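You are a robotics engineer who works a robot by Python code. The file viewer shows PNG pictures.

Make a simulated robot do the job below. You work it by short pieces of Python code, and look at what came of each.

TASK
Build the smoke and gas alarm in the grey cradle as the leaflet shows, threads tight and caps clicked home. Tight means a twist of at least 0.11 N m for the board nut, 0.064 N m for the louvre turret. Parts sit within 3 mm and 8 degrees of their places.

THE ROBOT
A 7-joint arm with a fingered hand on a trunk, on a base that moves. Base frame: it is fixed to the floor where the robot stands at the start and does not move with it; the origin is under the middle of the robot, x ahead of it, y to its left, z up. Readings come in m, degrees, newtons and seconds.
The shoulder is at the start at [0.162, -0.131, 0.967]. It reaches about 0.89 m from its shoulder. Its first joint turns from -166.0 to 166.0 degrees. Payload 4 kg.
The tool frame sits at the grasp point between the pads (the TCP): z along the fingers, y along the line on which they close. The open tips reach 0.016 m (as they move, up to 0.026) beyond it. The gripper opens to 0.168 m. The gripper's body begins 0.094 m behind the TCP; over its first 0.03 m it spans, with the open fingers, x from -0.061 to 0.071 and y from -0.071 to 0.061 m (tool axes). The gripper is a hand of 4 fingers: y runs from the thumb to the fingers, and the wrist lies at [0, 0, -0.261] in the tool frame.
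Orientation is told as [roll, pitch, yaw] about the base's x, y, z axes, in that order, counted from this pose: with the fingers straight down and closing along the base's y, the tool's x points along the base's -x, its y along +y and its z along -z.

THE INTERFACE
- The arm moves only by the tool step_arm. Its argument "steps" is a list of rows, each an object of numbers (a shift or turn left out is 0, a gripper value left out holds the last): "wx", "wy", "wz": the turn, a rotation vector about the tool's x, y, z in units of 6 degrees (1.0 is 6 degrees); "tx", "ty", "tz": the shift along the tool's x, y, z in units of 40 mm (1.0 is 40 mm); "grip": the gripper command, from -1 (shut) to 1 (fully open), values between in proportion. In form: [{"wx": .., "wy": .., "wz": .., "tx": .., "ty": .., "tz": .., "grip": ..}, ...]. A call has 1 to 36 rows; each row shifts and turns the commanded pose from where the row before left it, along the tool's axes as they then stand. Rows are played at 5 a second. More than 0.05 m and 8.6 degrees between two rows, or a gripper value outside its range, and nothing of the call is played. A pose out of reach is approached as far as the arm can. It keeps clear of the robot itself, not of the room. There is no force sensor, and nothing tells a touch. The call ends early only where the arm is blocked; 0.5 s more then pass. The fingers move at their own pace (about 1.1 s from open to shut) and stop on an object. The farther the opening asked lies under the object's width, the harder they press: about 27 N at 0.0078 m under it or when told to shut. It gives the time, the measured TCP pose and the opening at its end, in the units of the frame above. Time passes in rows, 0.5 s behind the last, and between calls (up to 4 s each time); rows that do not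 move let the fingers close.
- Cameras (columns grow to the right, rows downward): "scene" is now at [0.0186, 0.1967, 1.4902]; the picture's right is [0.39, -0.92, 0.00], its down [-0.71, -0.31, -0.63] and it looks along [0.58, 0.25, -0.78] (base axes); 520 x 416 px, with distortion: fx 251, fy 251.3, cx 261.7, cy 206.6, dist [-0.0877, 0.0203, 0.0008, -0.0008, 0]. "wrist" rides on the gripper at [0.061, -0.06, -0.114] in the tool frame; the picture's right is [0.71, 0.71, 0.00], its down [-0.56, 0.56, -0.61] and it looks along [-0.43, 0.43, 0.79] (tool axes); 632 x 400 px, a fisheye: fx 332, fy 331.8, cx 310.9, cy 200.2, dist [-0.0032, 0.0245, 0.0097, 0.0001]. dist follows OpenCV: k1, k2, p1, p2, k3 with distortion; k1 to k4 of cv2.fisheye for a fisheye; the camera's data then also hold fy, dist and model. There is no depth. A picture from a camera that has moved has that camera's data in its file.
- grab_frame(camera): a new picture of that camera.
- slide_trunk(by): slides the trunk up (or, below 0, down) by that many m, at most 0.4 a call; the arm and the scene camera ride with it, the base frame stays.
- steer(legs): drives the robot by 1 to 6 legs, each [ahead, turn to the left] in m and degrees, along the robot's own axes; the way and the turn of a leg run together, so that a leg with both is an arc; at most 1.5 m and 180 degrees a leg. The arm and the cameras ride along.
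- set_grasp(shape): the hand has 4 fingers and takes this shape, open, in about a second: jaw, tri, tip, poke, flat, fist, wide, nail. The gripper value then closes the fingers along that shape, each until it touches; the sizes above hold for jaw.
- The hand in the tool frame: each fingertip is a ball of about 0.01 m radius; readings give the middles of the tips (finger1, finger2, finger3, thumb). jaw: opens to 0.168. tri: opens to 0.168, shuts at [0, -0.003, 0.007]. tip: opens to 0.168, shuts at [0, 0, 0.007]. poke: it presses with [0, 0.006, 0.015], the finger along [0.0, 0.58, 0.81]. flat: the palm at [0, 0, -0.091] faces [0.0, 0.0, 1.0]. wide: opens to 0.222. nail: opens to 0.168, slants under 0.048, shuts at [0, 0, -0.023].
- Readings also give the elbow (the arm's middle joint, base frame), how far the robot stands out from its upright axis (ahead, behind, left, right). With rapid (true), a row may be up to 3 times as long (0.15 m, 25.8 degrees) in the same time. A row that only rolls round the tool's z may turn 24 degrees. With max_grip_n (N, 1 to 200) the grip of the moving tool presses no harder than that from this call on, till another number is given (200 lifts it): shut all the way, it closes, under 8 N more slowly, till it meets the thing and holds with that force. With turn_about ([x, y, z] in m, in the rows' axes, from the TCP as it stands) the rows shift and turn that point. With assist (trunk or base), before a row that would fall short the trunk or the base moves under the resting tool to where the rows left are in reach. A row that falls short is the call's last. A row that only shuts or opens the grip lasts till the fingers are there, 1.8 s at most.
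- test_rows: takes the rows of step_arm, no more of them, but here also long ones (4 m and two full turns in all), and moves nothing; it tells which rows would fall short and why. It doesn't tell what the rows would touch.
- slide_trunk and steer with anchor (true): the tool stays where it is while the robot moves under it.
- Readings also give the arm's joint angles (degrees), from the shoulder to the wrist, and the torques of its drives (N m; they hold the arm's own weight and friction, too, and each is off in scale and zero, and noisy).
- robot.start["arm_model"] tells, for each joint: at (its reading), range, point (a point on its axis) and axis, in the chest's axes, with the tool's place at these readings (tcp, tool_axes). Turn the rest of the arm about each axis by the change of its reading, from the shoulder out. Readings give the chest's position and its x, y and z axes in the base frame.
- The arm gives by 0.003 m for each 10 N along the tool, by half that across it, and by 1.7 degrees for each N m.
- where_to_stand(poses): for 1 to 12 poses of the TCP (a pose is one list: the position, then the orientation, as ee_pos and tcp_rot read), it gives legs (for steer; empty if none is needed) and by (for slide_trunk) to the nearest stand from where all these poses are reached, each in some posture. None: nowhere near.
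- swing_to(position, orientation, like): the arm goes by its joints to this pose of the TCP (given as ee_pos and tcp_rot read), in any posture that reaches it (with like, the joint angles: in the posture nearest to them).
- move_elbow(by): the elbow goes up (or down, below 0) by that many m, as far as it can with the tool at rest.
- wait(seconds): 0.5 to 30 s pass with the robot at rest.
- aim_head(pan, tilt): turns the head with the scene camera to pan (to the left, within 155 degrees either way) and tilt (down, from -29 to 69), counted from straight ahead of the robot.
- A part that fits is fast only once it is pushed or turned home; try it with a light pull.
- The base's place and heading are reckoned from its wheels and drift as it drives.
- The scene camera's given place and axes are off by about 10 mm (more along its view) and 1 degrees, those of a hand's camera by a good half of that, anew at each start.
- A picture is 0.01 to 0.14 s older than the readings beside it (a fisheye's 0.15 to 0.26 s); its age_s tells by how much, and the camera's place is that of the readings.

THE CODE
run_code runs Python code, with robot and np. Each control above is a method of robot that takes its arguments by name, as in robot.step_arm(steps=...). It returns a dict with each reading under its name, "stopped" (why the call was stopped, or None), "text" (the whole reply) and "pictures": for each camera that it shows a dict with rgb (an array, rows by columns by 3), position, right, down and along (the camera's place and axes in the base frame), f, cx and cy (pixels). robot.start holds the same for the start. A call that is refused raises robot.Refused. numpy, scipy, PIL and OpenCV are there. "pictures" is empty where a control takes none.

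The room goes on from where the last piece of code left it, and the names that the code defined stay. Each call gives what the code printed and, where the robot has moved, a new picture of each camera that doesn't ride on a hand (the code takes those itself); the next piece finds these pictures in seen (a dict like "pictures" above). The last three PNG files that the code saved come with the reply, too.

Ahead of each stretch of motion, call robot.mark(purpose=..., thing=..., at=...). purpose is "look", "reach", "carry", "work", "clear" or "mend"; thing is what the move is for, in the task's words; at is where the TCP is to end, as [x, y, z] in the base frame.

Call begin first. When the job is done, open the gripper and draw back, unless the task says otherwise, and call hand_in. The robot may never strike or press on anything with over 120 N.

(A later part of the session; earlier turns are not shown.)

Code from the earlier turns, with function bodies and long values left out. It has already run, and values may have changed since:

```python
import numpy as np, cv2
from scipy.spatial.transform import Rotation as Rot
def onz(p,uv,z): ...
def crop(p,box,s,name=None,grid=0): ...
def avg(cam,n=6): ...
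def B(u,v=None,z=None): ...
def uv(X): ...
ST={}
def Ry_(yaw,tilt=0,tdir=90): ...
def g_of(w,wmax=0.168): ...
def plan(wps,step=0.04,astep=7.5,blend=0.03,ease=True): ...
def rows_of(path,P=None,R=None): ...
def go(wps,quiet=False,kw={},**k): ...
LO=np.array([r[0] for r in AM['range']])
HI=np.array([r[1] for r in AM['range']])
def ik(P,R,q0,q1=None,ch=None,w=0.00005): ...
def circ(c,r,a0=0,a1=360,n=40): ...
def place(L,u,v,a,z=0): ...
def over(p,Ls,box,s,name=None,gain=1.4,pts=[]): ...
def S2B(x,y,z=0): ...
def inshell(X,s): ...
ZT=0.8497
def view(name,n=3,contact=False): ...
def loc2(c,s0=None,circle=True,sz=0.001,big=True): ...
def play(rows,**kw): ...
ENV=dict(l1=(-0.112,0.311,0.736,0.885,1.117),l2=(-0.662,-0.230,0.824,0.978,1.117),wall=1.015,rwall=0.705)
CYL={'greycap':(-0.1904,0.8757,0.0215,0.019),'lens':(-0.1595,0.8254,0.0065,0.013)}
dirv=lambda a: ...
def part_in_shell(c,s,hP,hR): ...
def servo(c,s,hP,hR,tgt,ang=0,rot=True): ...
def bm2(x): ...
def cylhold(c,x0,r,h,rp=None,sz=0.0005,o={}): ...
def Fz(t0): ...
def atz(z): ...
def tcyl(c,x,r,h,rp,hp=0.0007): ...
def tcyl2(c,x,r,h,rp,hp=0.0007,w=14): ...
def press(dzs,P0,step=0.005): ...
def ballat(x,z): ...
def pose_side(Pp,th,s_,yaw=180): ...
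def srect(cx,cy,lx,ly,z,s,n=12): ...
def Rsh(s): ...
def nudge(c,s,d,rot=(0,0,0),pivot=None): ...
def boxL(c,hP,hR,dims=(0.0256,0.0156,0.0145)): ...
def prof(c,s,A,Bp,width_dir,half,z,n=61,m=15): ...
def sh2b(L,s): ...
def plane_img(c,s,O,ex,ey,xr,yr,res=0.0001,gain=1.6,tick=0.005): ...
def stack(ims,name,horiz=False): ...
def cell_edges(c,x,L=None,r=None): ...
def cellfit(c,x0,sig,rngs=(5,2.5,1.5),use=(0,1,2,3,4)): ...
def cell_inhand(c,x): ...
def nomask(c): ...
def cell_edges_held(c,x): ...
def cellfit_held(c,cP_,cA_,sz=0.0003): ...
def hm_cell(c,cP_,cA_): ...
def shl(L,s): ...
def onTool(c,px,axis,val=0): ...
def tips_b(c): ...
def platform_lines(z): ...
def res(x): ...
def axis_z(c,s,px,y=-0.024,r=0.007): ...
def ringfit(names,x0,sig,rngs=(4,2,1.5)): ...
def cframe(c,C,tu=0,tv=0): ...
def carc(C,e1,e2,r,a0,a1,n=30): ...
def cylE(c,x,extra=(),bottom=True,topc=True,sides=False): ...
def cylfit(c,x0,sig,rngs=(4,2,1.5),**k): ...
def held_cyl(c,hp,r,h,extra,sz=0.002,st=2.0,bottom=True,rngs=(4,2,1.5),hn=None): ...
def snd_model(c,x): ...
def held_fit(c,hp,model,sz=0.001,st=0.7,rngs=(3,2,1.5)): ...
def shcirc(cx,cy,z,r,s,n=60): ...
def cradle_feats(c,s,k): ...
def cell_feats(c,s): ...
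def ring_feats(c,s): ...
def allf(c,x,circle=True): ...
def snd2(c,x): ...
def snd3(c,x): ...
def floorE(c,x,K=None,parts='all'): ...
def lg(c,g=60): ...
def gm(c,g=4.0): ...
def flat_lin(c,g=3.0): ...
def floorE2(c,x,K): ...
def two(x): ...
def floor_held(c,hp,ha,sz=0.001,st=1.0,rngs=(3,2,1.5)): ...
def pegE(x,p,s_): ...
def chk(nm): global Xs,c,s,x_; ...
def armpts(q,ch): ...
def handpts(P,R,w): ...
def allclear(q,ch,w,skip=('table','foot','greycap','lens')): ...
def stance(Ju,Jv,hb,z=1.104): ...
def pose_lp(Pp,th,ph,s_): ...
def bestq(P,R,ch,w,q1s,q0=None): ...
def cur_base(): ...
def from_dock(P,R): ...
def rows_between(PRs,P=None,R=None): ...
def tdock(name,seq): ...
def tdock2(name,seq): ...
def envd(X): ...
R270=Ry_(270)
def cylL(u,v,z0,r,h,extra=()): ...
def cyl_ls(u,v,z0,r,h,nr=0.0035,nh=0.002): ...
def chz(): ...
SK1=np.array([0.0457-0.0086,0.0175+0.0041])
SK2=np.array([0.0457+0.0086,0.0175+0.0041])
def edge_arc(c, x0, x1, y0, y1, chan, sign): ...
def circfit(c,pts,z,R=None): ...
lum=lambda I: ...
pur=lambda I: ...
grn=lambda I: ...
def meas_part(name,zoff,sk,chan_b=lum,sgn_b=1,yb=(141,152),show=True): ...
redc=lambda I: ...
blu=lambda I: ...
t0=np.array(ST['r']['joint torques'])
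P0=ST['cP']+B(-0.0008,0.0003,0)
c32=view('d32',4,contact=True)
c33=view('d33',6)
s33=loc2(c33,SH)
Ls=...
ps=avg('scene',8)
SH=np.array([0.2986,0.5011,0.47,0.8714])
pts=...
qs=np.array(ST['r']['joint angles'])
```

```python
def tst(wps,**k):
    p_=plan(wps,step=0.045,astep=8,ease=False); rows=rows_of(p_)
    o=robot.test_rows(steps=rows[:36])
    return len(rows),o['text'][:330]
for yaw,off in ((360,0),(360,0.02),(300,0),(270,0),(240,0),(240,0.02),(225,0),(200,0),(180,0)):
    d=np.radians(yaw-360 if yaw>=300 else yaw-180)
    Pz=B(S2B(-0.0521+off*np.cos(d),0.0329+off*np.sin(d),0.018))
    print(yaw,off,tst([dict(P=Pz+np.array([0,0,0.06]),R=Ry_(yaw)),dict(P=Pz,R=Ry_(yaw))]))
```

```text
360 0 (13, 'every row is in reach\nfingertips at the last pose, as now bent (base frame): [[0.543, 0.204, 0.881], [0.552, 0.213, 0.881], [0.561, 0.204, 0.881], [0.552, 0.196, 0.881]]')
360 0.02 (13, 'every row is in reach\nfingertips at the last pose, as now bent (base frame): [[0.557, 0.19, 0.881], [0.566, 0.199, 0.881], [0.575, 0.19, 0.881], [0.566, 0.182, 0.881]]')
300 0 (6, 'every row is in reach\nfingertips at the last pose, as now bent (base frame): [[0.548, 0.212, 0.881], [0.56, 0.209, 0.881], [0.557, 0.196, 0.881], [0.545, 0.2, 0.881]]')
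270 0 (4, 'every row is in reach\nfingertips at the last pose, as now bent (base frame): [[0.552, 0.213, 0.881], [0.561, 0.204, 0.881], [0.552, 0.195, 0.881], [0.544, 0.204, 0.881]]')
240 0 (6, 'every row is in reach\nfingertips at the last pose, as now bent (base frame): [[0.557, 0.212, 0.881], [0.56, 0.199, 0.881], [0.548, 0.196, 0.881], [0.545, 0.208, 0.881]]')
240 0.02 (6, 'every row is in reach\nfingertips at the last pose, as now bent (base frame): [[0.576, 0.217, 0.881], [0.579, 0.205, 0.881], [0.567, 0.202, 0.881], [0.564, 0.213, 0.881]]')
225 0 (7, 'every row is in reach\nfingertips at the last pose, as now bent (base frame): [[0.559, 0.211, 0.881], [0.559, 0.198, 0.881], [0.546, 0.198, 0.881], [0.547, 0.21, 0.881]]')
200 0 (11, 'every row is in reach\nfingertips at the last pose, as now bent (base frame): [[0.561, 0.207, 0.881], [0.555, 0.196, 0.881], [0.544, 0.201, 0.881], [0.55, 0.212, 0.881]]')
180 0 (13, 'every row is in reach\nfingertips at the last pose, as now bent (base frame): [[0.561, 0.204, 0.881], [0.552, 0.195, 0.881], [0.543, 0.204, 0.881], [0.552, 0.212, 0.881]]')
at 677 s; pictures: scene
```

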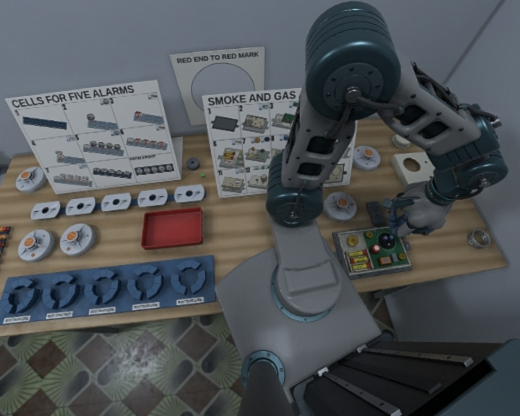

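```python
R360=Ry_(360)
def chkpath(wps,ws,q,step=0.02):
    # ws: opening at each waypoint
    P=[ST['P']]+[w['P'] for w in wps]
    out=[]
    for i in range(1,len(wps)):
        a,b=wps[i-1],wps[i]
        n=max(2,int(np.linalg.norm(b['P']-a['P'])/step)+1)
        rv=Rot.from_matrix(a['R'].T@b['R']).as_rotvec()
        for t in np.linspace(0,1,n+1)[1:]:
            P_=a['P']+(b['P']-a['P'])*t; R_=a['R']@Rot.from_rotvec(rv*t).as_matrix()
            w_=round(ws[i-1]+(ws[i]-ws[i-1])*t,3)
            o=ik(P_,R_,q); q=o[0]; a_=allclear(q,None,w_)
            print(np.round(uv(P_),3),w_,np.round(q).astype(int),a_['l1'],a_['l2'],a_['wall'][0],a_['rib'][0])
    return q
wps=[dict(P=B(0.336,0.524,0.97),R=R270),dict(P=B(0.22,0.66,0.99),R=Ry_(300)),dict(P=B(0.0,0.70,0.98),R=Ry_(345)),dict(P=B(-0.183,0.68,0.96),R=R360),dict(P=B(-0.183,0.80,0.93),R=R360),dict(P=B(-0.183,0.867,0.915),R=R360),dict(P=B(-0.188,0.867,0.895),R=R360),dict(P=B(-0.191,0.867,0.873),R=R360)]
q=chkpath(wps,[0,0,0,0.02,0.02,0.02,0.063,0.063],np.array(ST['r']['joint angles']),0.035)
```

```text
[0.317 0.547 0.973] 0.0 [ 10 106  -5 130   0  55 -58] (192.7, 'fing') (497.1, 'fore') 384.2 205.5
[0.297 0.569 0.977] 0.0 [  6 105  -7 132   0  56 -58] (168.8, 'fing') (481.9, 'fore') 384.8 185.2
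[0.278 0.592 0.98 ] 0.0 [  2 103 -10 133   0  56 -57] (147.0, 'fing') (470.8, 'fore') 363.6 166.7
[0.259 0.615 0.983] 0.0 [ -2 100 -11 134   0  57 -56] (127.2, 'fing') (464.1, 'fore') 339.1 143.9
[0.239 0.637 0.987] 0.0 [ -5  97 -12 134   0  58 -54] (107.6, 'fing') (461.8, 'fore') 314.8 117.4
[0.22 0.66 0.99] 0.0 [ -9  94 -13 134   0  59 -52] (88.3, 'fing') (452.5, 'fing') 290.9 93.2
[0.189 0.666 0.989] 0.0 [-13  93 -16 137   0  59 -54] (81.7, 'fing') (423.1, 'fing') 284.1 86.1
[0.157 0.671 0.987] 0.0 [-17  92 -19 140   0  59 -55] (75.6, 'fing') (394.9, 'fing') 277.9 91.6
[0.126 0.677 0.986] 0.0 [-22  90 -21 142   0  59 -55] (70.0, 'fing') (367.7, 'fing') 272.2 109.2
[0.094 0.683 0.984] 0.0 [-26  88 -22 143   0  59 -54] (64.9, 'fing') (341.6, 'fing') 267.2 119.9
[0.063 0.689 0.983] 0.0 [-31  84 -22 144   0  59 -53] (60.3, 'fing') (315.1, 'fing') 262.8 98.1
[0.031 0.694 0.981] 0.0 [-35  80 -22 144   0  58 -51] (56.3, 'fing') (281.2, 'fing') 258.9 72.1
[-0.    0.7   0.98] 0.0 [-39  76 -21 143   0  58 -49] (52.7, 'fing') (248.6, 'fing') 255.6 56.7
[-0.03   0.697  0.977] 0.003 [-43  73 -20 143   0  57 -45] (54.2, 'fing') (222.8, 'fing') 259.1 60.1
[-0.061  0.693  0.973] 0.007 [-48  70 -19 143   0  56 -40] (55.6, 'fing') (198.7, 'fing') 262.3 69.0
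[-0.092  0.69   0.97 ] 0.01 [-51  67 -17 142   0  55 -35] (57.4, 'fing') (177.7, 'fing') 266.0 70.1
[-0.122  0.687  0.967] 0.013 [-55  64 -14 141   0  54 -31] (64.1, 'fing') (160.7, 'fing') 269.9 79.2
[-0.152  0.683  0.963] 0.017 [-58  60 -11 139   0  53 -27] (64.1, 'fing') (148.5, 'fing') 273.7 96.4
[-0.183  0.68   0.96 ] 0.02 [-61  57  -8 136   0  52 -23] (66.4, 'fing') (142.9, 'fing') 277.9 119.1
[-0.183  0.71   0.952] 0.02 [-58  55  -2 132   0  50 -24] (38.3, 'fing') (113.4, 'fing') 247.9 103.3
[-0.183  0.74   0.945] 0.02 [-55  53   3 128   0  49 -25] (14.0, 'fing') (84.2, 'fing') 217.9 93.7
[-0.183  0.77   0.938] 0.02 [-52  52   8 123   0  49 -26] (8.2, 'fing') (55.4, 'fing') 187.9 91.4
[-0.183  0.8    0.93 ] 0.02 [-50  50  13 118   0  49 -27] (15.1, 'palm') (28.0, 'fing') 157.9 91.4
[-0.183  0.834  0.923] 0.02 [-47  47  19 112   0  50 -28] (7.4, 'fing') (6.9, 'fing') 124.4 91.4
[-0.183  0.867  0.915] 0.02 [-44  45  24 105   0  51 -28] (15.7, 'palm') (12.4, 'fing') 90.9 91.4
[-0.186  0.867  0.905] 0.041 [-44  45  26 105   0  49 -28] (19.6, 'palm') (9.4, 'fing') 86.1 89.1
[-0.188  0.867  0.895] 0.063 [-44  45  27 105   0  48 -28] (22.4, 'fing') (7.4, 'fing') 81.9 87.4
[-0.19   0.867  0.884] 0.063 [-44  45  29 106   0  46 -28] (23.5, 'J6') (6.2, 'fing') 81.9 88.9
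[-0.191  0.867  0.873] 0.063 [-44  44  30 106   0  44 -27] (23.9, 'J6') (2.4, 'fing') 81.9 90.4
at 677 s; pictures: none, as the robot has not moved
```

```python
robot.mark(purpose="reach",thing="grey cap",at=list(map(float,B(-0.188,0.867,0.873))))
wps=[dict(P=B(0.22,0.665,0.99),R=Ry_(300)),dict(P=B(0.0,0.705,0.985),R=Ry_(345)),dict(P=B(-0.16,0.69,0.965),R=R360),dict(P=B(-0.183,0.715,0.955),R=R360)]
print(tst(wps))
go(wps,step=0.04,kw=dict(settle=2))
c34=view('d34',6)
print(uv(c34['tP']))
crop(c34,(0,0,632,400),2,'w.png',grid=20)
```

```text
(15, 'every row is in reach\nfingertips at the last pose, as now bent (base frame): [[0.369, 0.636, 0.947], [0.378, 0.645, 0.947], [0.387, 0.636, 0.947], [0.378, 0.628, 0.947]]')
t 680.9 uvz [-0.1811  0.7161  0.9536] rot [-0.1, 0.1, -0.2] w 0.0002 jaw stop None
  q [-63.1, 62.6, 1.1, 128.0, -0.2, 51.0, -26.2] tq [0.74, 0.0, -8.58, -4.72, -0.07, -0.03, -0.05] chestz 1.107 base [0.0957 0.3656] 62.7
  err uvz mm [ 1.9  1.1 -1.4] deg [-0.14  0.   -0.2 ]
[-0.1826  0.7159  0.9548]
at 681 s; pictures: scene, w.png
```

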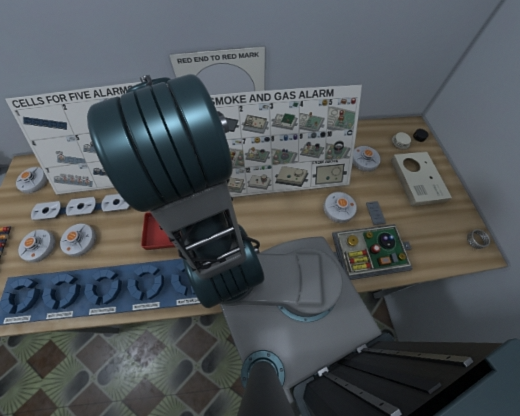

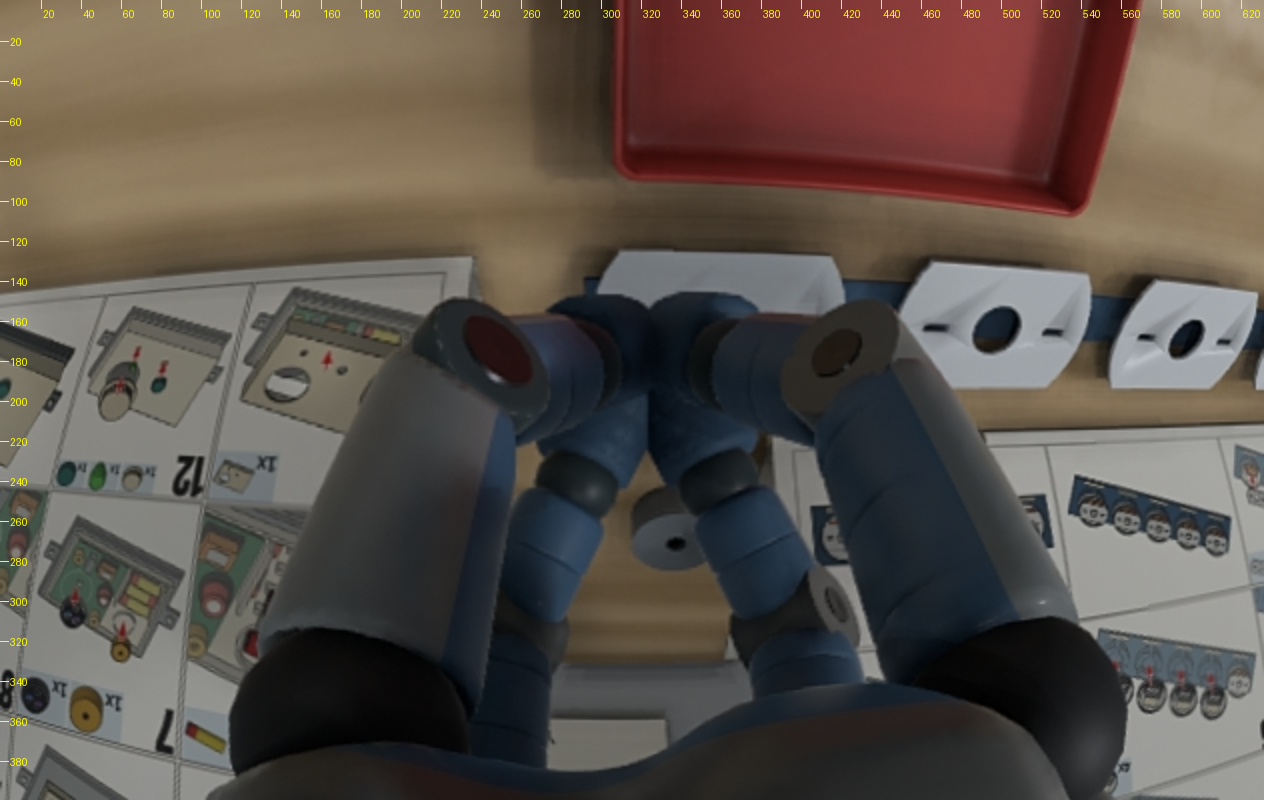

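```python
crop(c34,(295,205,415,345),7,'w2.png',grid=10)
crop(c34,(205,115,265,175),10,'w3.png',grid=10)
print('hole',uv(onz(c34,(338,271.5),ZT+0.0187)))
print('L1 corner',uv(onz(c34,(236,127.7),ZT+0.004)))
print('L2 foot back',uv(onz(c34,(362,329),ZT+0.003)))
```

```text
hole [-0.2035  0.8692  0.8684]
L1 corner [-0.123   0.7276  0.8537]
L2 foot back [-0.2446  1.0083  0.8527]
at 681 s; pictures: w2.png, w3.png
```

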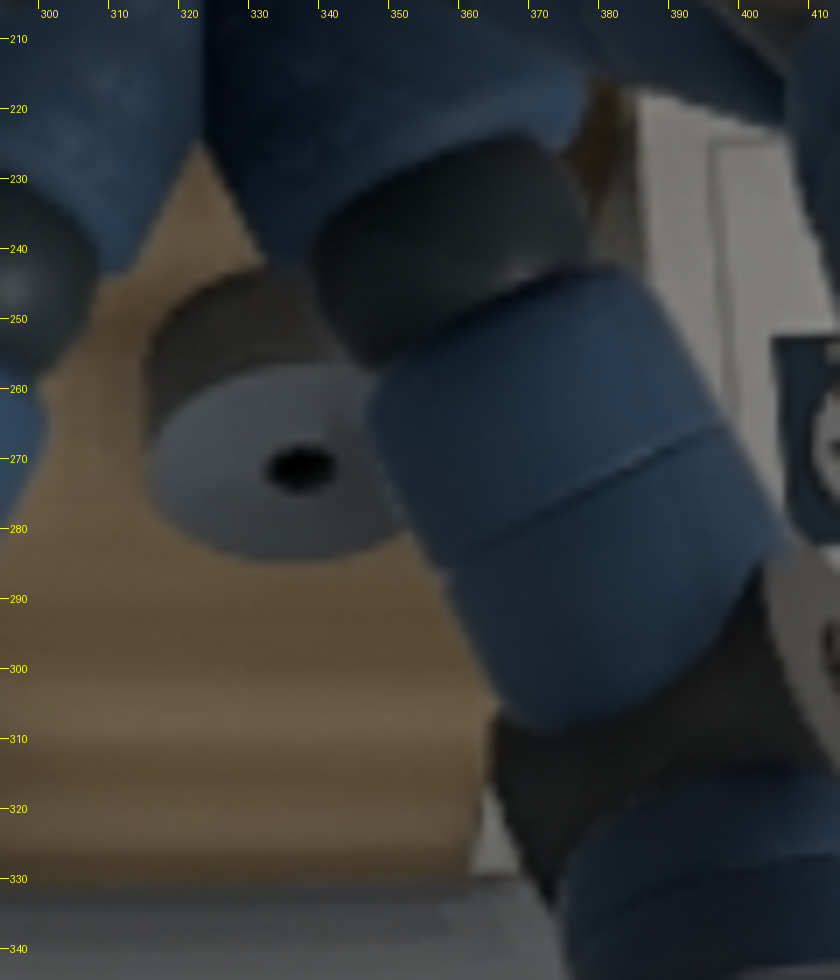

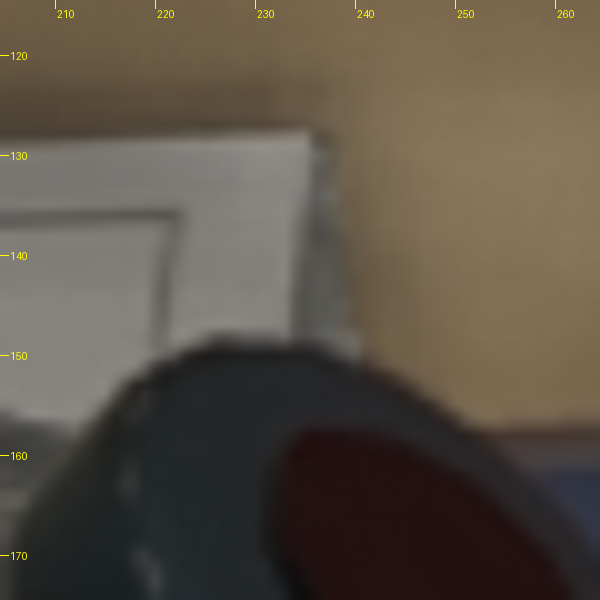

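```python
def on_l2(c,px):
    X0=uv(c['position']); d=uv(onz(c,px,ZT))-X0
    # plane v=0.815+0.577*(z-ZT)
    t=(0.815+0.577*(X0[2]-ZT)-X0[1])/(d[1]-0.577*d[2]); return X0+t*d
print(on_l2(c34,(385.7,220)),on_l2(c34,(387,243)))
ENV['l2']=(-0.662,-0.2332,0.824,0.978,1.117)
g63=g_of(0.064)
wps=[dict(P=B(-0.184,0.80,0.93),R=R360),dict(P=B(-0.184,0.862,0.915),R=R360),dict(P=B(-0.185,0.8675,0.905),R=R360),dict(P=B(-0.188,0.868,0.893),R=R360,g=g63)]
go(wps,step=0.025,blend=0.01,kw=dict(settle=3))
t0=np.array(ST['r']['joint torques'])
c35=view('d35',6)
print(uv(c35['tP']),allclear(np.array(ST['r']['joint angles']),None,0.064))
crop(c35,(0,0,632,400),2,'w.png',grid=20)
```

```text
[-0.2443  0.8173  0.8537] [-0.2438  0.8279  0.8721]
t 683.8 uvz [-0.1879  0.8683  0.893 ] rot [0.0, 0.1, -0.2] w 0.0629 jaw stop None
  q [-47.1, 49.0, 28.9, 103.1, -0.3, 48.0, -28.6] tq [0.23, 0.1, -14.42, -4.56, 0.0, 0.02, 0.03] chestz 1.107 base [0.0957 0.3656] 62.7
  err uvz mm [0.1 0.3 0. ] deg [-0.07  0.07 -0.2 ]
[-0.1877  0.8687  0.8932] {'l1': (22.2, 'J6'), 'l2': (10.1, 'fing'), 'wall': (79.2, 'fing'), 'rwall': (768.3, 'fore'), 'rib': (86.6, 'fing')}
at 684 s; pictures: scene, w.png
```

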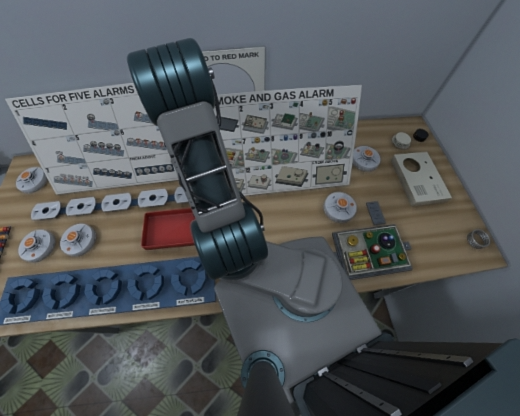

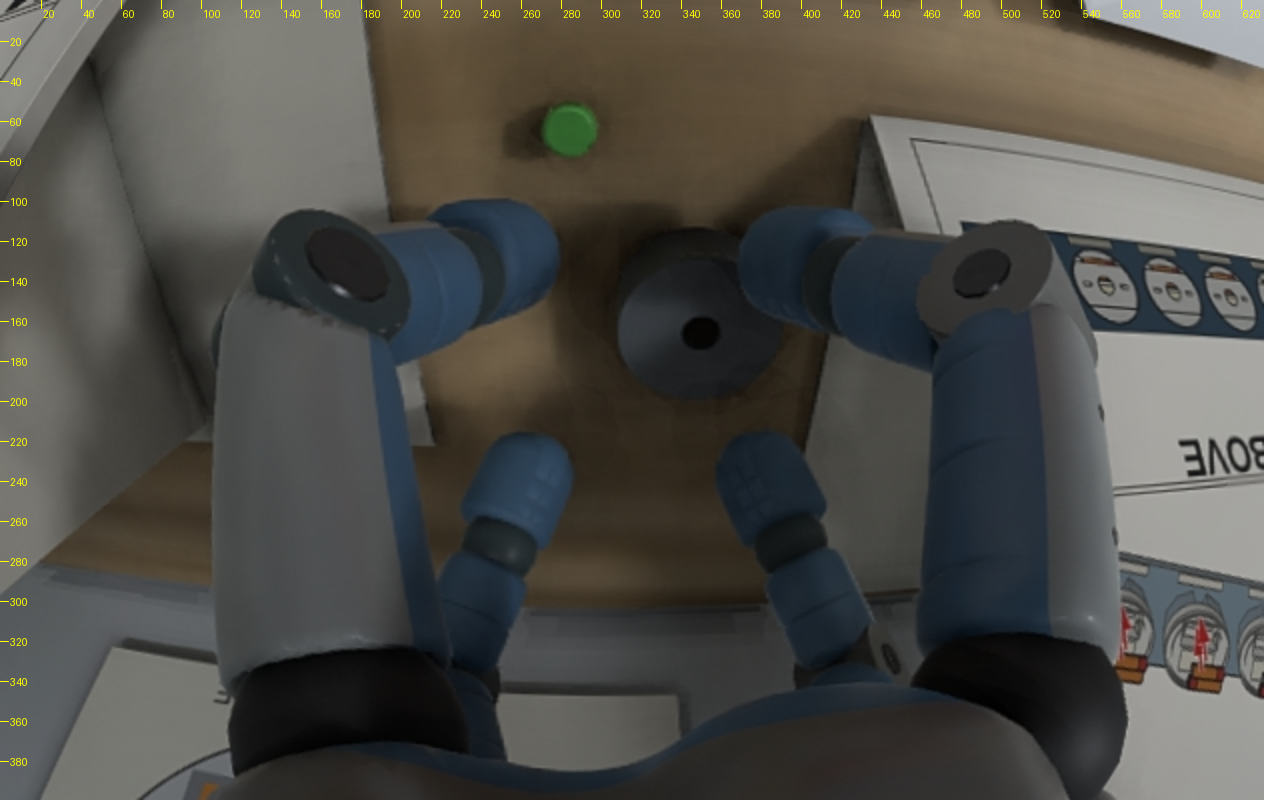

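```python
xg=cylfit(c35,[-0.203,0.868,ZT,0.0213,0.0187],[0.003,0.003,1e-5,0.001,0.001],extra=[(0.0048,0.0187)])
xg=xg[0] if isinstance(xg,tuple) else xg
LENS=uv(onz(c35,(284.5,65),ZT+0.012)); print('lens',LENS)
over(c35,[circ(np.array([xg[0],xg[1],ZT]),xg[3]),circ(np.array([xg[0],xg[1],ZT+xg[4]]),xg[3]),circ(np.array([xg[0],xg[1],ZT+xg[4]]),0.0048)],(290,100,410,210),8,'w2.png',gain=2.2)
print(on_l2(c35,(435.5,58)),on_l2(c35,(452,114)))
tipsB=np.array([uv(c35['tP']+c35['tR']@t) for t in np.array(c35['tips'])]); print(np.round(tipsB,4))
q=np.array(ST['r']['joint angles'])
for ua in (-0.188,-0.190,-0.192):
    o=ik(B(ua,0.868,0.8735),R360,q)
    print(ua,allclear(o[0],None,0.063)['l2'],allclear(o[0],None,0.05)['l2'],[round(float(np.hypot(t[0]+ua+0.1877-xg[0],t[1]-xg[1])-xg[3]),4) for t in tipsB])
crop(c35,(255,40,315,90),14,'w3.png',grid=5)
```

```text
fit [-0.2022  0.867   0.8497  0.0212  0.0188] n 28 med 0.13 inl 1.0
lens [-0.1704  0.8169  0.8617]
[-0.2457  0.8138  0.8475] [-0.2455  0.8319  0.879 ]
[[-0.2164  0.8399  0.8854]
 [-0.2156  0.8985  0.8852]
 [-0.1582  0.8974  0.8854]
 [-0.158   0.8388  0.8859]]
-0.188 (6.0, 'fing') (7.3, 'fing') [0.0096, 0.0131, 0.032, 0.0311]
-0.19 (4.1, 'fing') (5.5, 'fing') [0.0106, 0.014, 0.0304, 0.0294]
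-0.192 (2.3, 'fing') (3.8, 'fing') [0.0117, 0.0149, 0.0288, 0.0277]
at 684 s; pictures: w2.png, w3.png
```

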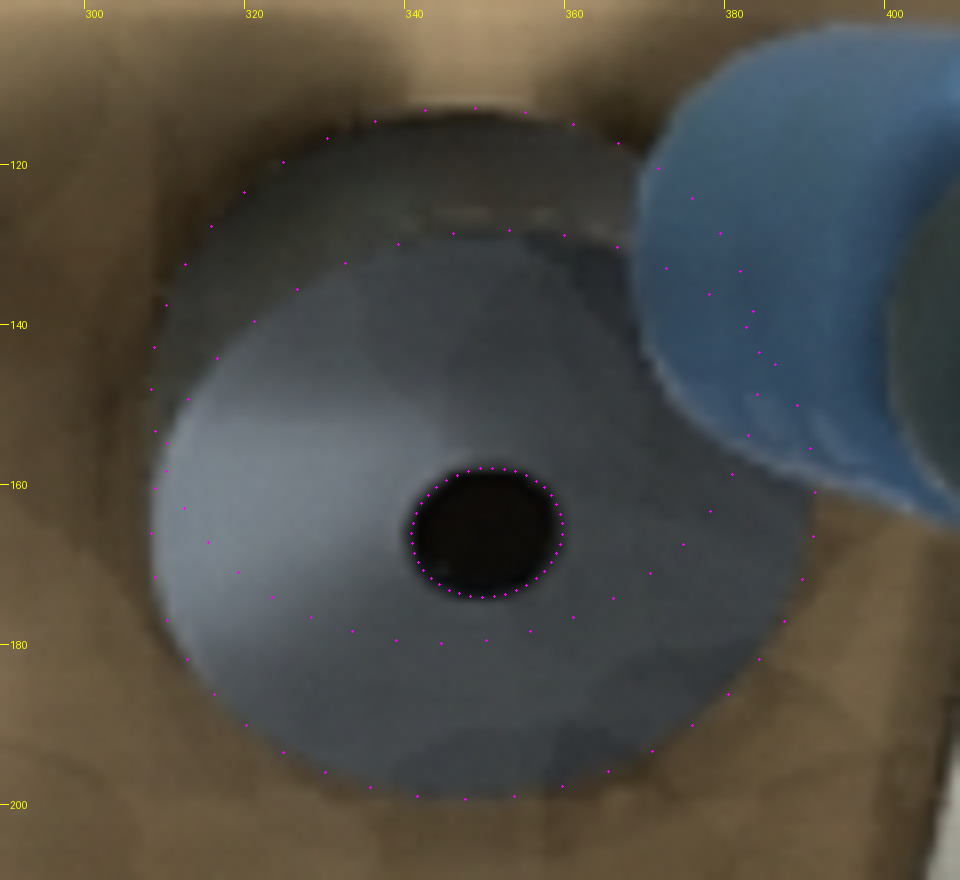

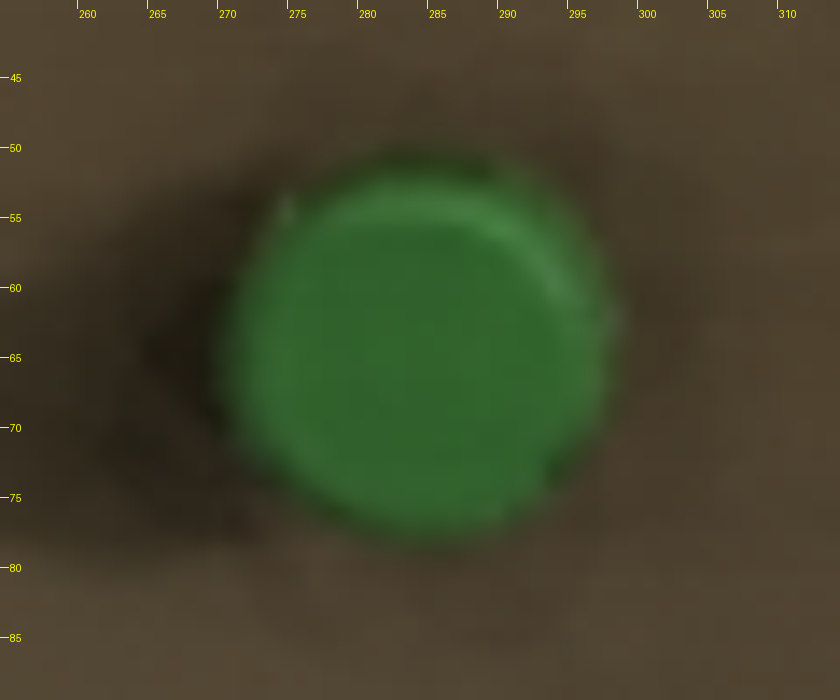

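```python
tgt=B(-0.1912,0.8668,0.8735)
Pc=ST['cP']+(tgt-c35['tP'])
go([dict(P=Pc+np.array([0,0,0.011]),R=R360),dict(P=Pc,R=R360)],step=0.007,blend=0.003,kw=dict(settle=1))
print(Fz(t0))
r=play([dict(grip=-1)]*7,max_grip_n=7)
c36=view('d36',6)
print(uv(c36['tP']),Fz(t0),np.round(c36['tips'],4))
tipsB=np.array([uv(c36['tP']+c36['tR']@t) for t in np.array(c36['tips'])]); print(np.round(tipsB,4))
over(c36,[circ(np.array([xg[0],xg[1],ZT+xg[4]]),xg[3]),circ(np.array([xg[0],xg[1],ZT+xg[4]]),0.0048)],(260,110,420,250),6,'w2.png',gain=2.2)
```

```text
t 685.2 uvz [-0.1916  0.8675  0.8711] rot [0.0, 0.1, -0.2] w 0.0629 jaw stop None
  q [-47.3, 48.6, 31.5, 103.6, -0.3, 45.0, -28.1] tq [0.26, -0.19, -14.45, -4.37, 0.01, -0.01, 0.02] chestz 1.107 base [0.0957 0.3656] 62.7
  err uvz mm [-0.   1.5 -2.2] deg [-0.07  0.07 -0.2 ]
[0.1 0.  0.3]
t 687.8 q7 -28.1 P [-0.1916  0.8675  0.8712] err [-0.1  1.4 -2.1] tq [0.28, -0.01, -14.35, -4.44, 0.04, 0.05, -0.02] tips [[34, 0, 6], [1, 36, 7], [-19, 0, 7], [-1, -18, 7]]
[-0.1916  0.8671  0.873 ] [-0.1  0.1  0.2] [[ 0.0343 -0.0005  0.0063]
 [ 0.0006  0.0363  0.0071]
 [-0.0186 -0.0002  0.0066]
 [-0.0011 -0.0178  0.0066]]
[[-0.2156  0.8425  0.8667]
 [-0.2177  0.8924  0.8659]
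 [-0.1783  0.8801  0.8663]
 [-0.1783  0.8552  0.8663]]
at 688 s; pictures: scene, w2.png
```

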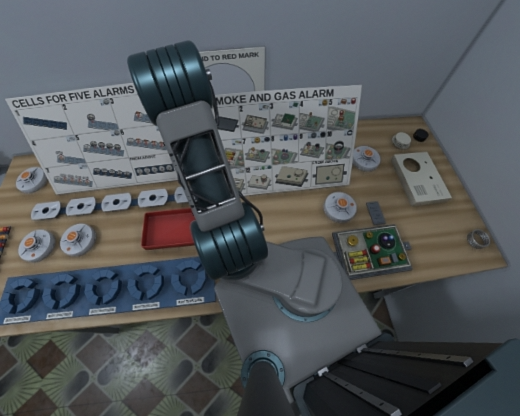

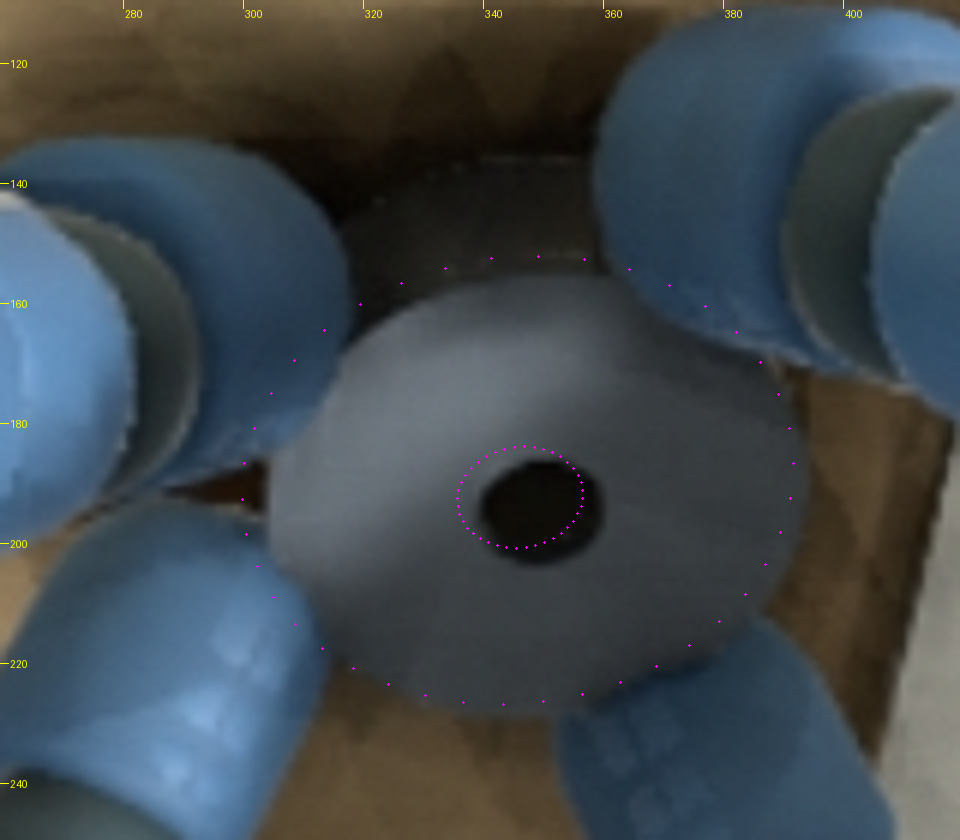

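```python
ENV['l2']=(-0.662,-0.2337,0.824,0.978,1.117)
def chk2(wps,wl,wr,q,step=0.012):
    for i in range(1,len(wps)):
        a,b=wps[i-1],wps[i]
        n=max(2,int(np.linalg.norm(b['P']-a['P'])/step)+1)
        rv=Rot.from_matrix(a['R'].T@b['R']).as_rotvec()
        for t in np.linspace(0,1,n+1)[1:]:
            P_=a['P']+(b['P']-a['P'])*t; R_=a['R']@Rot.from_rotvec(rv*t).as_matrix()
            o=ik(P_,R_,q); q=o[0]
            print(np.round(uv(P_),3),allclear(q,None,wr)['l1'],allclear(q,None,wl)['l2'])
print(uv(Ry_(348)@np.array([0.061,-0.06,0])))
wps=[dict(P=B(-0.1916,0.867,0.873),R=R360),dict(P=B(-0.186,0.865,0.893),R=Ry_(357)),dict(P=B(-0.183,0.845,0.903),R=Ry_(350)),dict(P=B(-0.184,0.81,0.912),R=Ry_(348)),dict(P=B(-0.200,0.765,0.925),R=Ry_(352)),dict(P=B(-0.198,0.70,0.95),R=R360)]
chk2(wps,0.053,0.019,np.array(ST['r']['joint angles']))
```

```text
[-0.0185 -0.0835  0.    ]
[-0.189  0.866  0.883] (23.2, 'J6') (8.5, 'fing')
[-0.186  0.865  0.893] (22.4, 'palm') (12.7, 'fing')
[-0.185  0.855  0.898] (19.4, 'palm') (13.8, 'fing')
[-0.183  0.845  0.903] (18.5, 'fing') (14.7, 'fing')
[-0.183  0.836  0.905] (16.2, 'fing') (12.4, 'fing')
[-0.183  0.828  0.908] (15.5, 'palm') (10.3, 'fing')
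[-0.184  0.819  0.91 ] (12.1, 'palm') (10.3, 'fing')
[-0.184  0.81   0.912] (10.8, 'palm') (11.7, 'fing')
[-0.187  0.801  0.915] (14.4, 'palm') (12.7, 'fing')
[-0.19   0.792  0.917] (17.5, 'fing') (17.2, 'fing')
[-0.194  0.783  0.92 ] (17.6, 'fing') (24.1, 'fing')
[-0.197  0.774  0.922] (17.9, 'fing') (32.2, 'fing')
[-0.2    0.765  0.925] (19.7, 'fing') (41.1, 'fing')
[-0.2    0.754  0.929] (20.2, 'fing') (53.3, 'fing')
[-0.199  0.743  0.933] (22.9, 'fing') (64.9, 'fing')
[-0.199  0.733  0.938] (28.2, 'fing') (76.5, 'fing')
[-0.199  0.722  0.942] (35.3, 'fing') (88.1, 'fing')
[-0.198  0.711  0.946] (43.5, 'fing') (99.7, 'fing')
[-0.198  0.7    0.95 ] (52.5, 'fing') (111.4, 'fing')
at 688 s; pictures: none, as the robot has not moved
```

```python
SRb=S2B(-0.0521,0.0329,0.0)
robot.mark(purpose="carry",thing="grey cap",at=list(map(float,B(SRb[0]+0.012,SRb[1],0.891))))
go(wps[1:],step=0.016,blend=0.012,kw=dict(settle=0))
print(np.round(ST['r']['fingertips'],4).tolist(),chz())
wps=[dict(P=B(-0.10,0.685,0.975),R=R360),dict(P=B(0.05,0.70,0.985),R=R360),dict(P=B(0.21,0.645,0.965),R=R360),dict(P=B(SRb[0]+0.012,SRb[1]+0.01,0.935),R=R360),dict(P=B(SRb[0]+0.012,SRb[1],0.915),R=R360)]
print(tst(wps))
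```

```text
t 691.4 uvz [-0.198  0.702  0.949] rot [0.1, 0.0, -0.1] w 0.031 jaw stop None
  q [-65.4, 61.3, 1.1, 129.1, -0.1, 49.7, -22.9] tq [0.43, -0.64, -8.73, -4.77, 0.09, -0.04, 0.02] chestz 1.1071 base [0.0957 0.3656] 62.7
  err uvz mm [ 0.  2. -1.] deg [ 0.07  0.07 -0.1 ]
[[0.0343, -0.0005, 0.0063], [0.0006, 0.0363, 0.0071], [-0.0199, -0.0001, 0.0058], [0.0005, -0.0173, 0.0059]] 1.1071
(13, 'every row is in reach\nfingertips at the last pose, as now bent (base frame): [[0.527, 0.196, 0.907], [0.561, 0.232, 0.907], [0.581, 0.196, 0.908], [0.561, 0.178, 0.908]]')
at 691 s; pictures: scene
```

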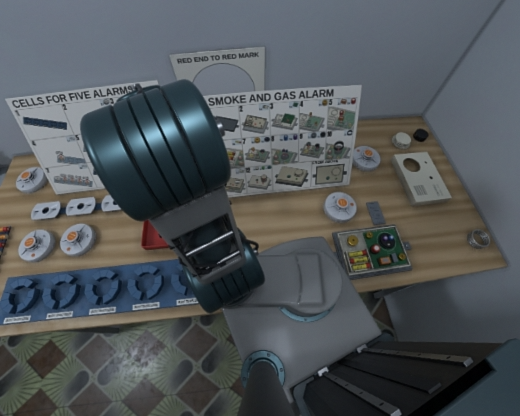

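```python
go(wps,step=0.04,kw=dict(settle=2))
t0=np.array(ST['r']['joint torques'])
c37=view('d37',6)
print(uv(c37['tP']),np.round(c37['tips'],4))
s37=loc2(c37,SH)
crop(c37,(0,0,632,400),2,'w.png',grid=20)
```

```text
t 695.8 uvz [0.2596 0.5357 0.9138] rot [0.2, -0.1, 0.2] w 0.0307 jaw stop None
  q [-15.6, 128.3, 5.5, 132.7, -0.1, 41.9, -139.9] tq [0.17, -0.28, -9.01, -4.27, 0.1, -0.01, 0.01] chestz 1.1072 base [0.0957 0.3656] 62.7
  err uvz mm [ 1.4  2.1 -1.2] deg [0.21 0.07 0.2 ]
[0.2584 0.5347 0.9146] [[ 0.0343 -0.0005  0.0063]
 [ 0.0003  0.0364  0.0061]
 [-0.0194  0.0004  0.0057]
 [ 0.0005 -0.0173  0.0059]]
fit [0.298  0.5009 0.2839 0.8722] n 160 med 0.15 inl 0.96
at 696 s; pictures: scene, w.png
```

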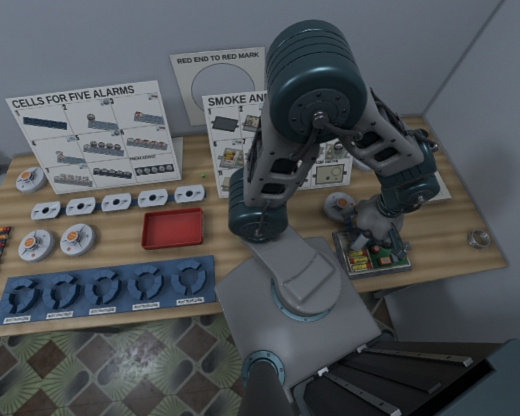

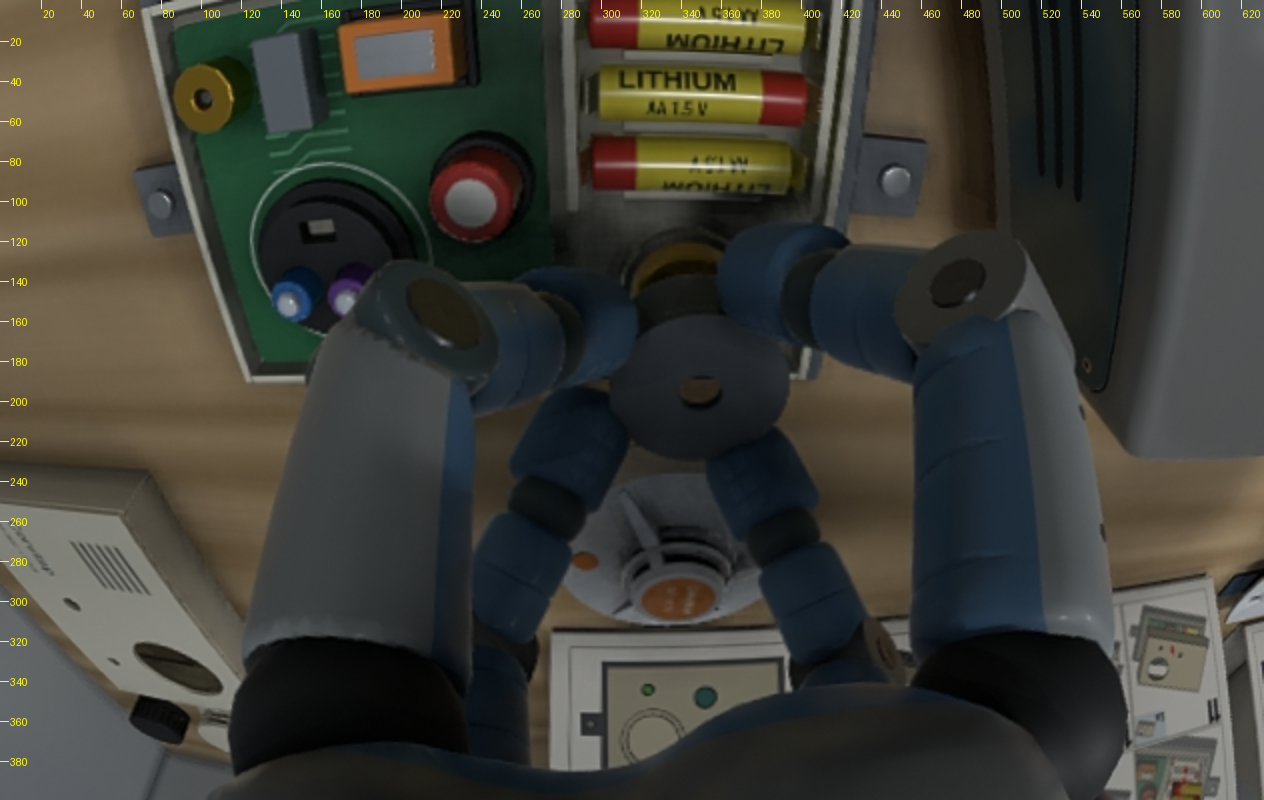

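```python
def capfit(c,s_,zoff=0.0228,x0=None):
    tP=uv(c['tP'])
    C0=uv(c['tP']+c['tR']@np.array([0.0086,0.0086,zoff])) if x0 is None else x0
    cm_=dict(c); cm_['mask']=c['mask'].copy()
    x=cylfit(cm_,[C0[0],C0[1],C0[2],0.0212,0.0188,0,0],[0.003,0.003,0.0007,1e-5,1e-5,2,2],extra=[(0.0048,0.0188)])
    x=x[0] if isinstance(x,tuple) else x
    return x
xc=capfit(c37,s37)
print('cap base in shell',inshell(xc[:3],s37),'tilt',xc[5:])
def capLs(xc):
    n_=np.array([np.radians(xc[5]),np.radians(xc[6]),1.0]); 
    Ls=[]
    for r_,h_ in ((0.0212,0),(0.0212,0.0188),(0.0048,0.0188)):
        L=circ(np.array([0,0,0.]),r_,n=60); L[:,2]=-(L[:,0]*n_[0]+L[:,1]*n_[1]); Ls.append(L+xc[:3]+n_*h_)
    return Ls
over(c37,capLs(xc)+[shcirc(-0.0521,0.0329,-0.0047,0.0179,s37),shcirc(-0.0521,0.0329,-0.0095,0.0179,s37),shcirc(-0.0521,0.0329,0.0025,0.015,s37)],(285,100,410,240),7,'w2.png',gain=2.2)
```

```text
fit [ 0.2463  0.5362  0.8918  0.0212  0.0188 -0.5448 -0.2182] n 31 med 0.13 inl 1.0
cap base in shell [-0.0515  0.0356  0.0195] tilt [-0.5448 -0.2182]
at 696 s; pictures: w2.png
```

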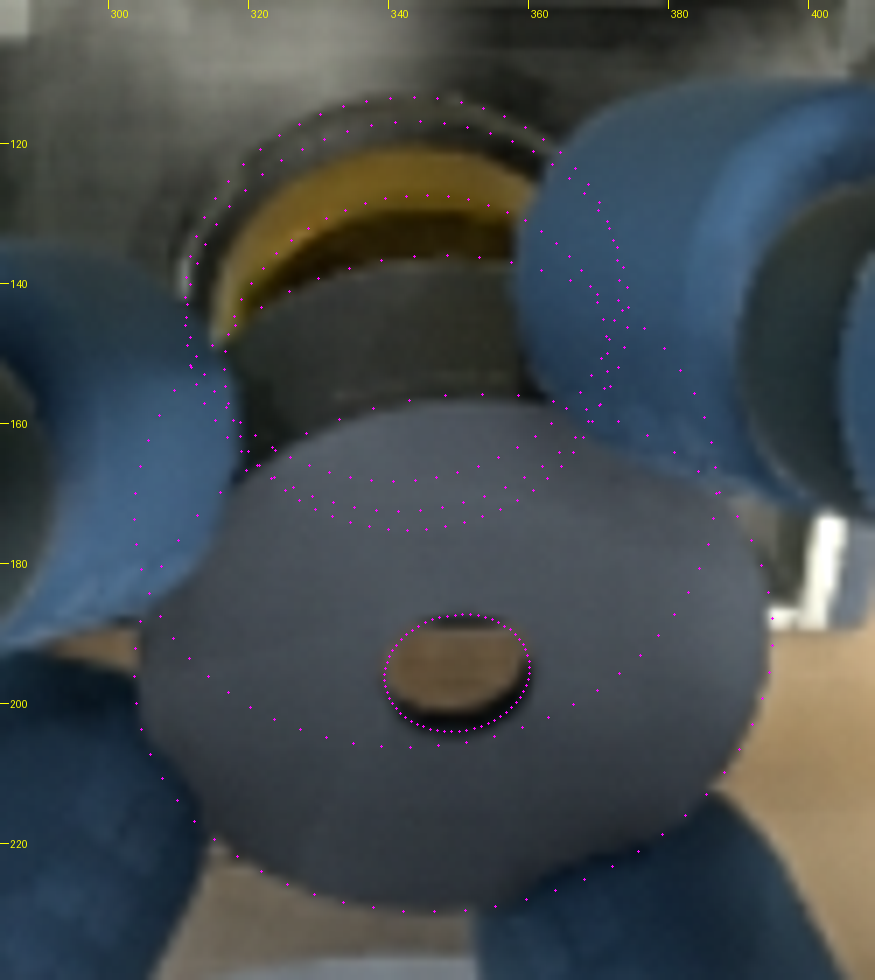

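```python
Pc=ST['cP']+B(-0.0006,-0.0027,0)
go([dict(P=Pc-np.array([0,0,0.010]),R=R360),dict(P=Pc-np.array([0,0,0.0185]),R=R360)],step=0.007,blend=0.003,kw=dict(settle=2))
c38=view('d38',6); s38=loc2(c38,SH); xc=capfit(c38,s38)
print('cap base in shell',inshell(xc[:3],s38),'tilt',xc[5:],Fz(t0))
over(c38,capLs(xc)+[shcirc(-0.0521,0.0329,-0.0047,0.0179,s38),shcirc(-0.0521,0.0329,-0.0095,0.0179,s38)],(285,100,410,240),7,'w2.png',gain=2.2)
```

```text
t 697.7 uvz [0.2577 0.5325 0.8958] rot [0.2, -0.1, 0.2] w 0.0307 jaw stop None
  q [-15.5, 128.9, 8.3, 133.9, 0.0, 37.9, -140.7] tq [0.26, -0.15, -9.42, -4.04, 0.07, 0.03, 0.0] chestz 1.1072 base [0.0957 0.3656] 62.7
  err uvz mm [ 0.   1.6 -0.7] deg [0.21 0.07 0.2 ]
fit [0.2987 0.5015 0.1996 0.8722] n 165 med 0.23 inl 0.92
fit [0.2454 0.5342 0.8734 0.0212 0.0188 0.4245 0.7188] n 28 med 0.1 inl 0.96
cap base in shell [-0.0532  0.0329  0.0012] tilt [0.4245 0.7188] [ 0.3 -0.1 -0.6]
at 698 s; pictures: scene, w2.png
```

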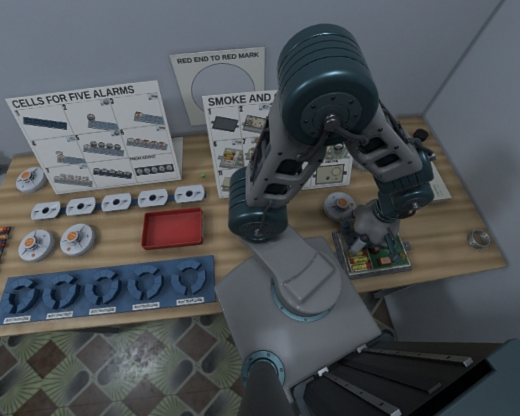

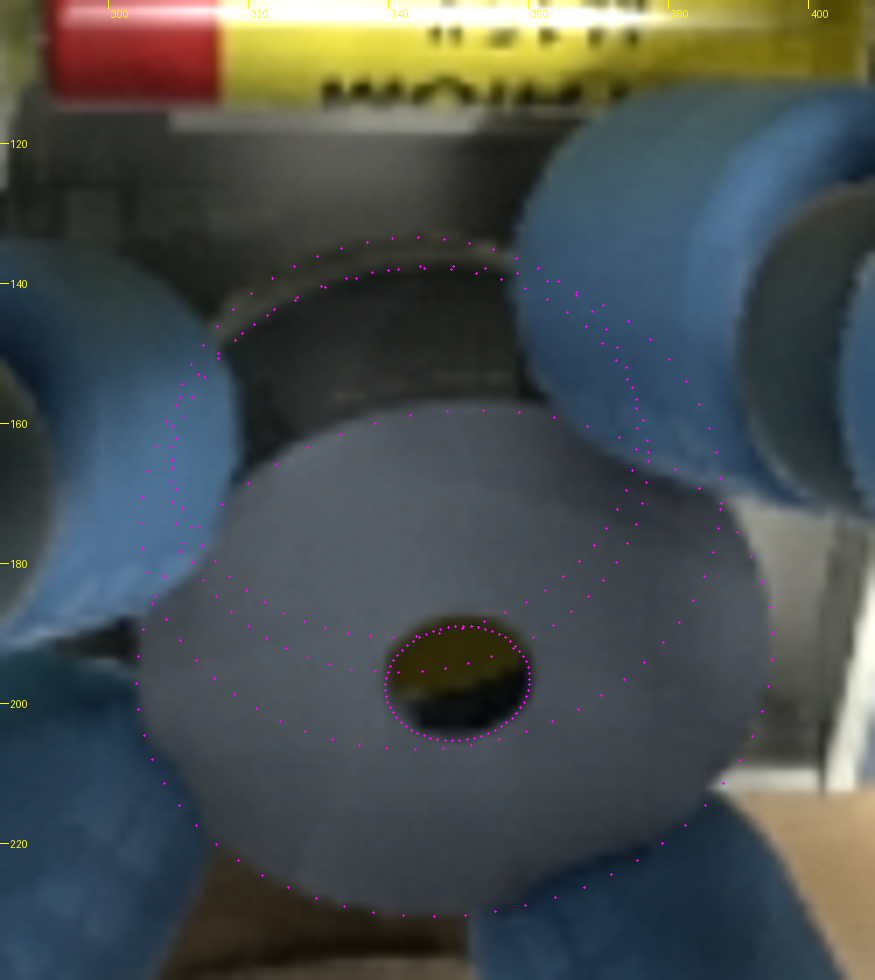

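```python
Pc=ST['cP']+B(0.0010,0.0,-0.0075)
go([dict(P=Pc,R=R360)],step=0.0025,kw=dict(settle=2))
c39=view('d39',6,contact=True); s39=loc2(c39,SH); xc=capfit(c39,s39)
print('cap base in shell',inshell(xc[:3],s39),'tilt',xc[5:],Fz(t0))
tipsB=np.array([inshell(uv(c39['tP']+c39['tR']@t),s39) for t in np.array(c39['tips'])]); print(np.round(tipsB,4))
over(c39,capLs(xc)+[shcirc(-0.0521,0.0329,-0.0047,0.0179,s39),shcirc(-0.0521,0.0329,-0.0095,0.0179,s39)],(285,100,410,240),7,'w2.png',gain=2.2)
```

```text
t 699.9 uvz [0.2586 0.5317 0.8889] rot [0.3, -0.1, 0.2] w 0.0308 jaw stop None
  q [-15.2, 128.8, 9.6, 133.9, -0.2, 36.6, -140.8] tq [0.34, -0.01, -9.04, -3.71, 0.1, 0.03, -0.03] chestz 1.1072 base [0.0957 0.3656] 62.7
  err uvz mm [-0.   0.8 -0.1] deg [0.28 0.14 0.2 ]
fit [0.2989 0.5014 0.2496 0.8714] n 162 med 0.26 inl 0.91
fit [ 0.2467  0.5342  0.8661  0.0212  0.0188  0.6154 -0.0636] n 24 med 0.15 inl 1.0
cap base in shell [-0.052   0.033  -0.0053] tilt [ 0.6154 -0.0636] [0.4 0.1 0.9]
[[-0.0637  0.0064  0.0117]
 [-0.0656  0.056   0.0122]
 [-0.0262  0.0444  0.0124]
 [-0.0278  0.0178  0.0121]]
at 700 s; pictures: scene, w2.png
```

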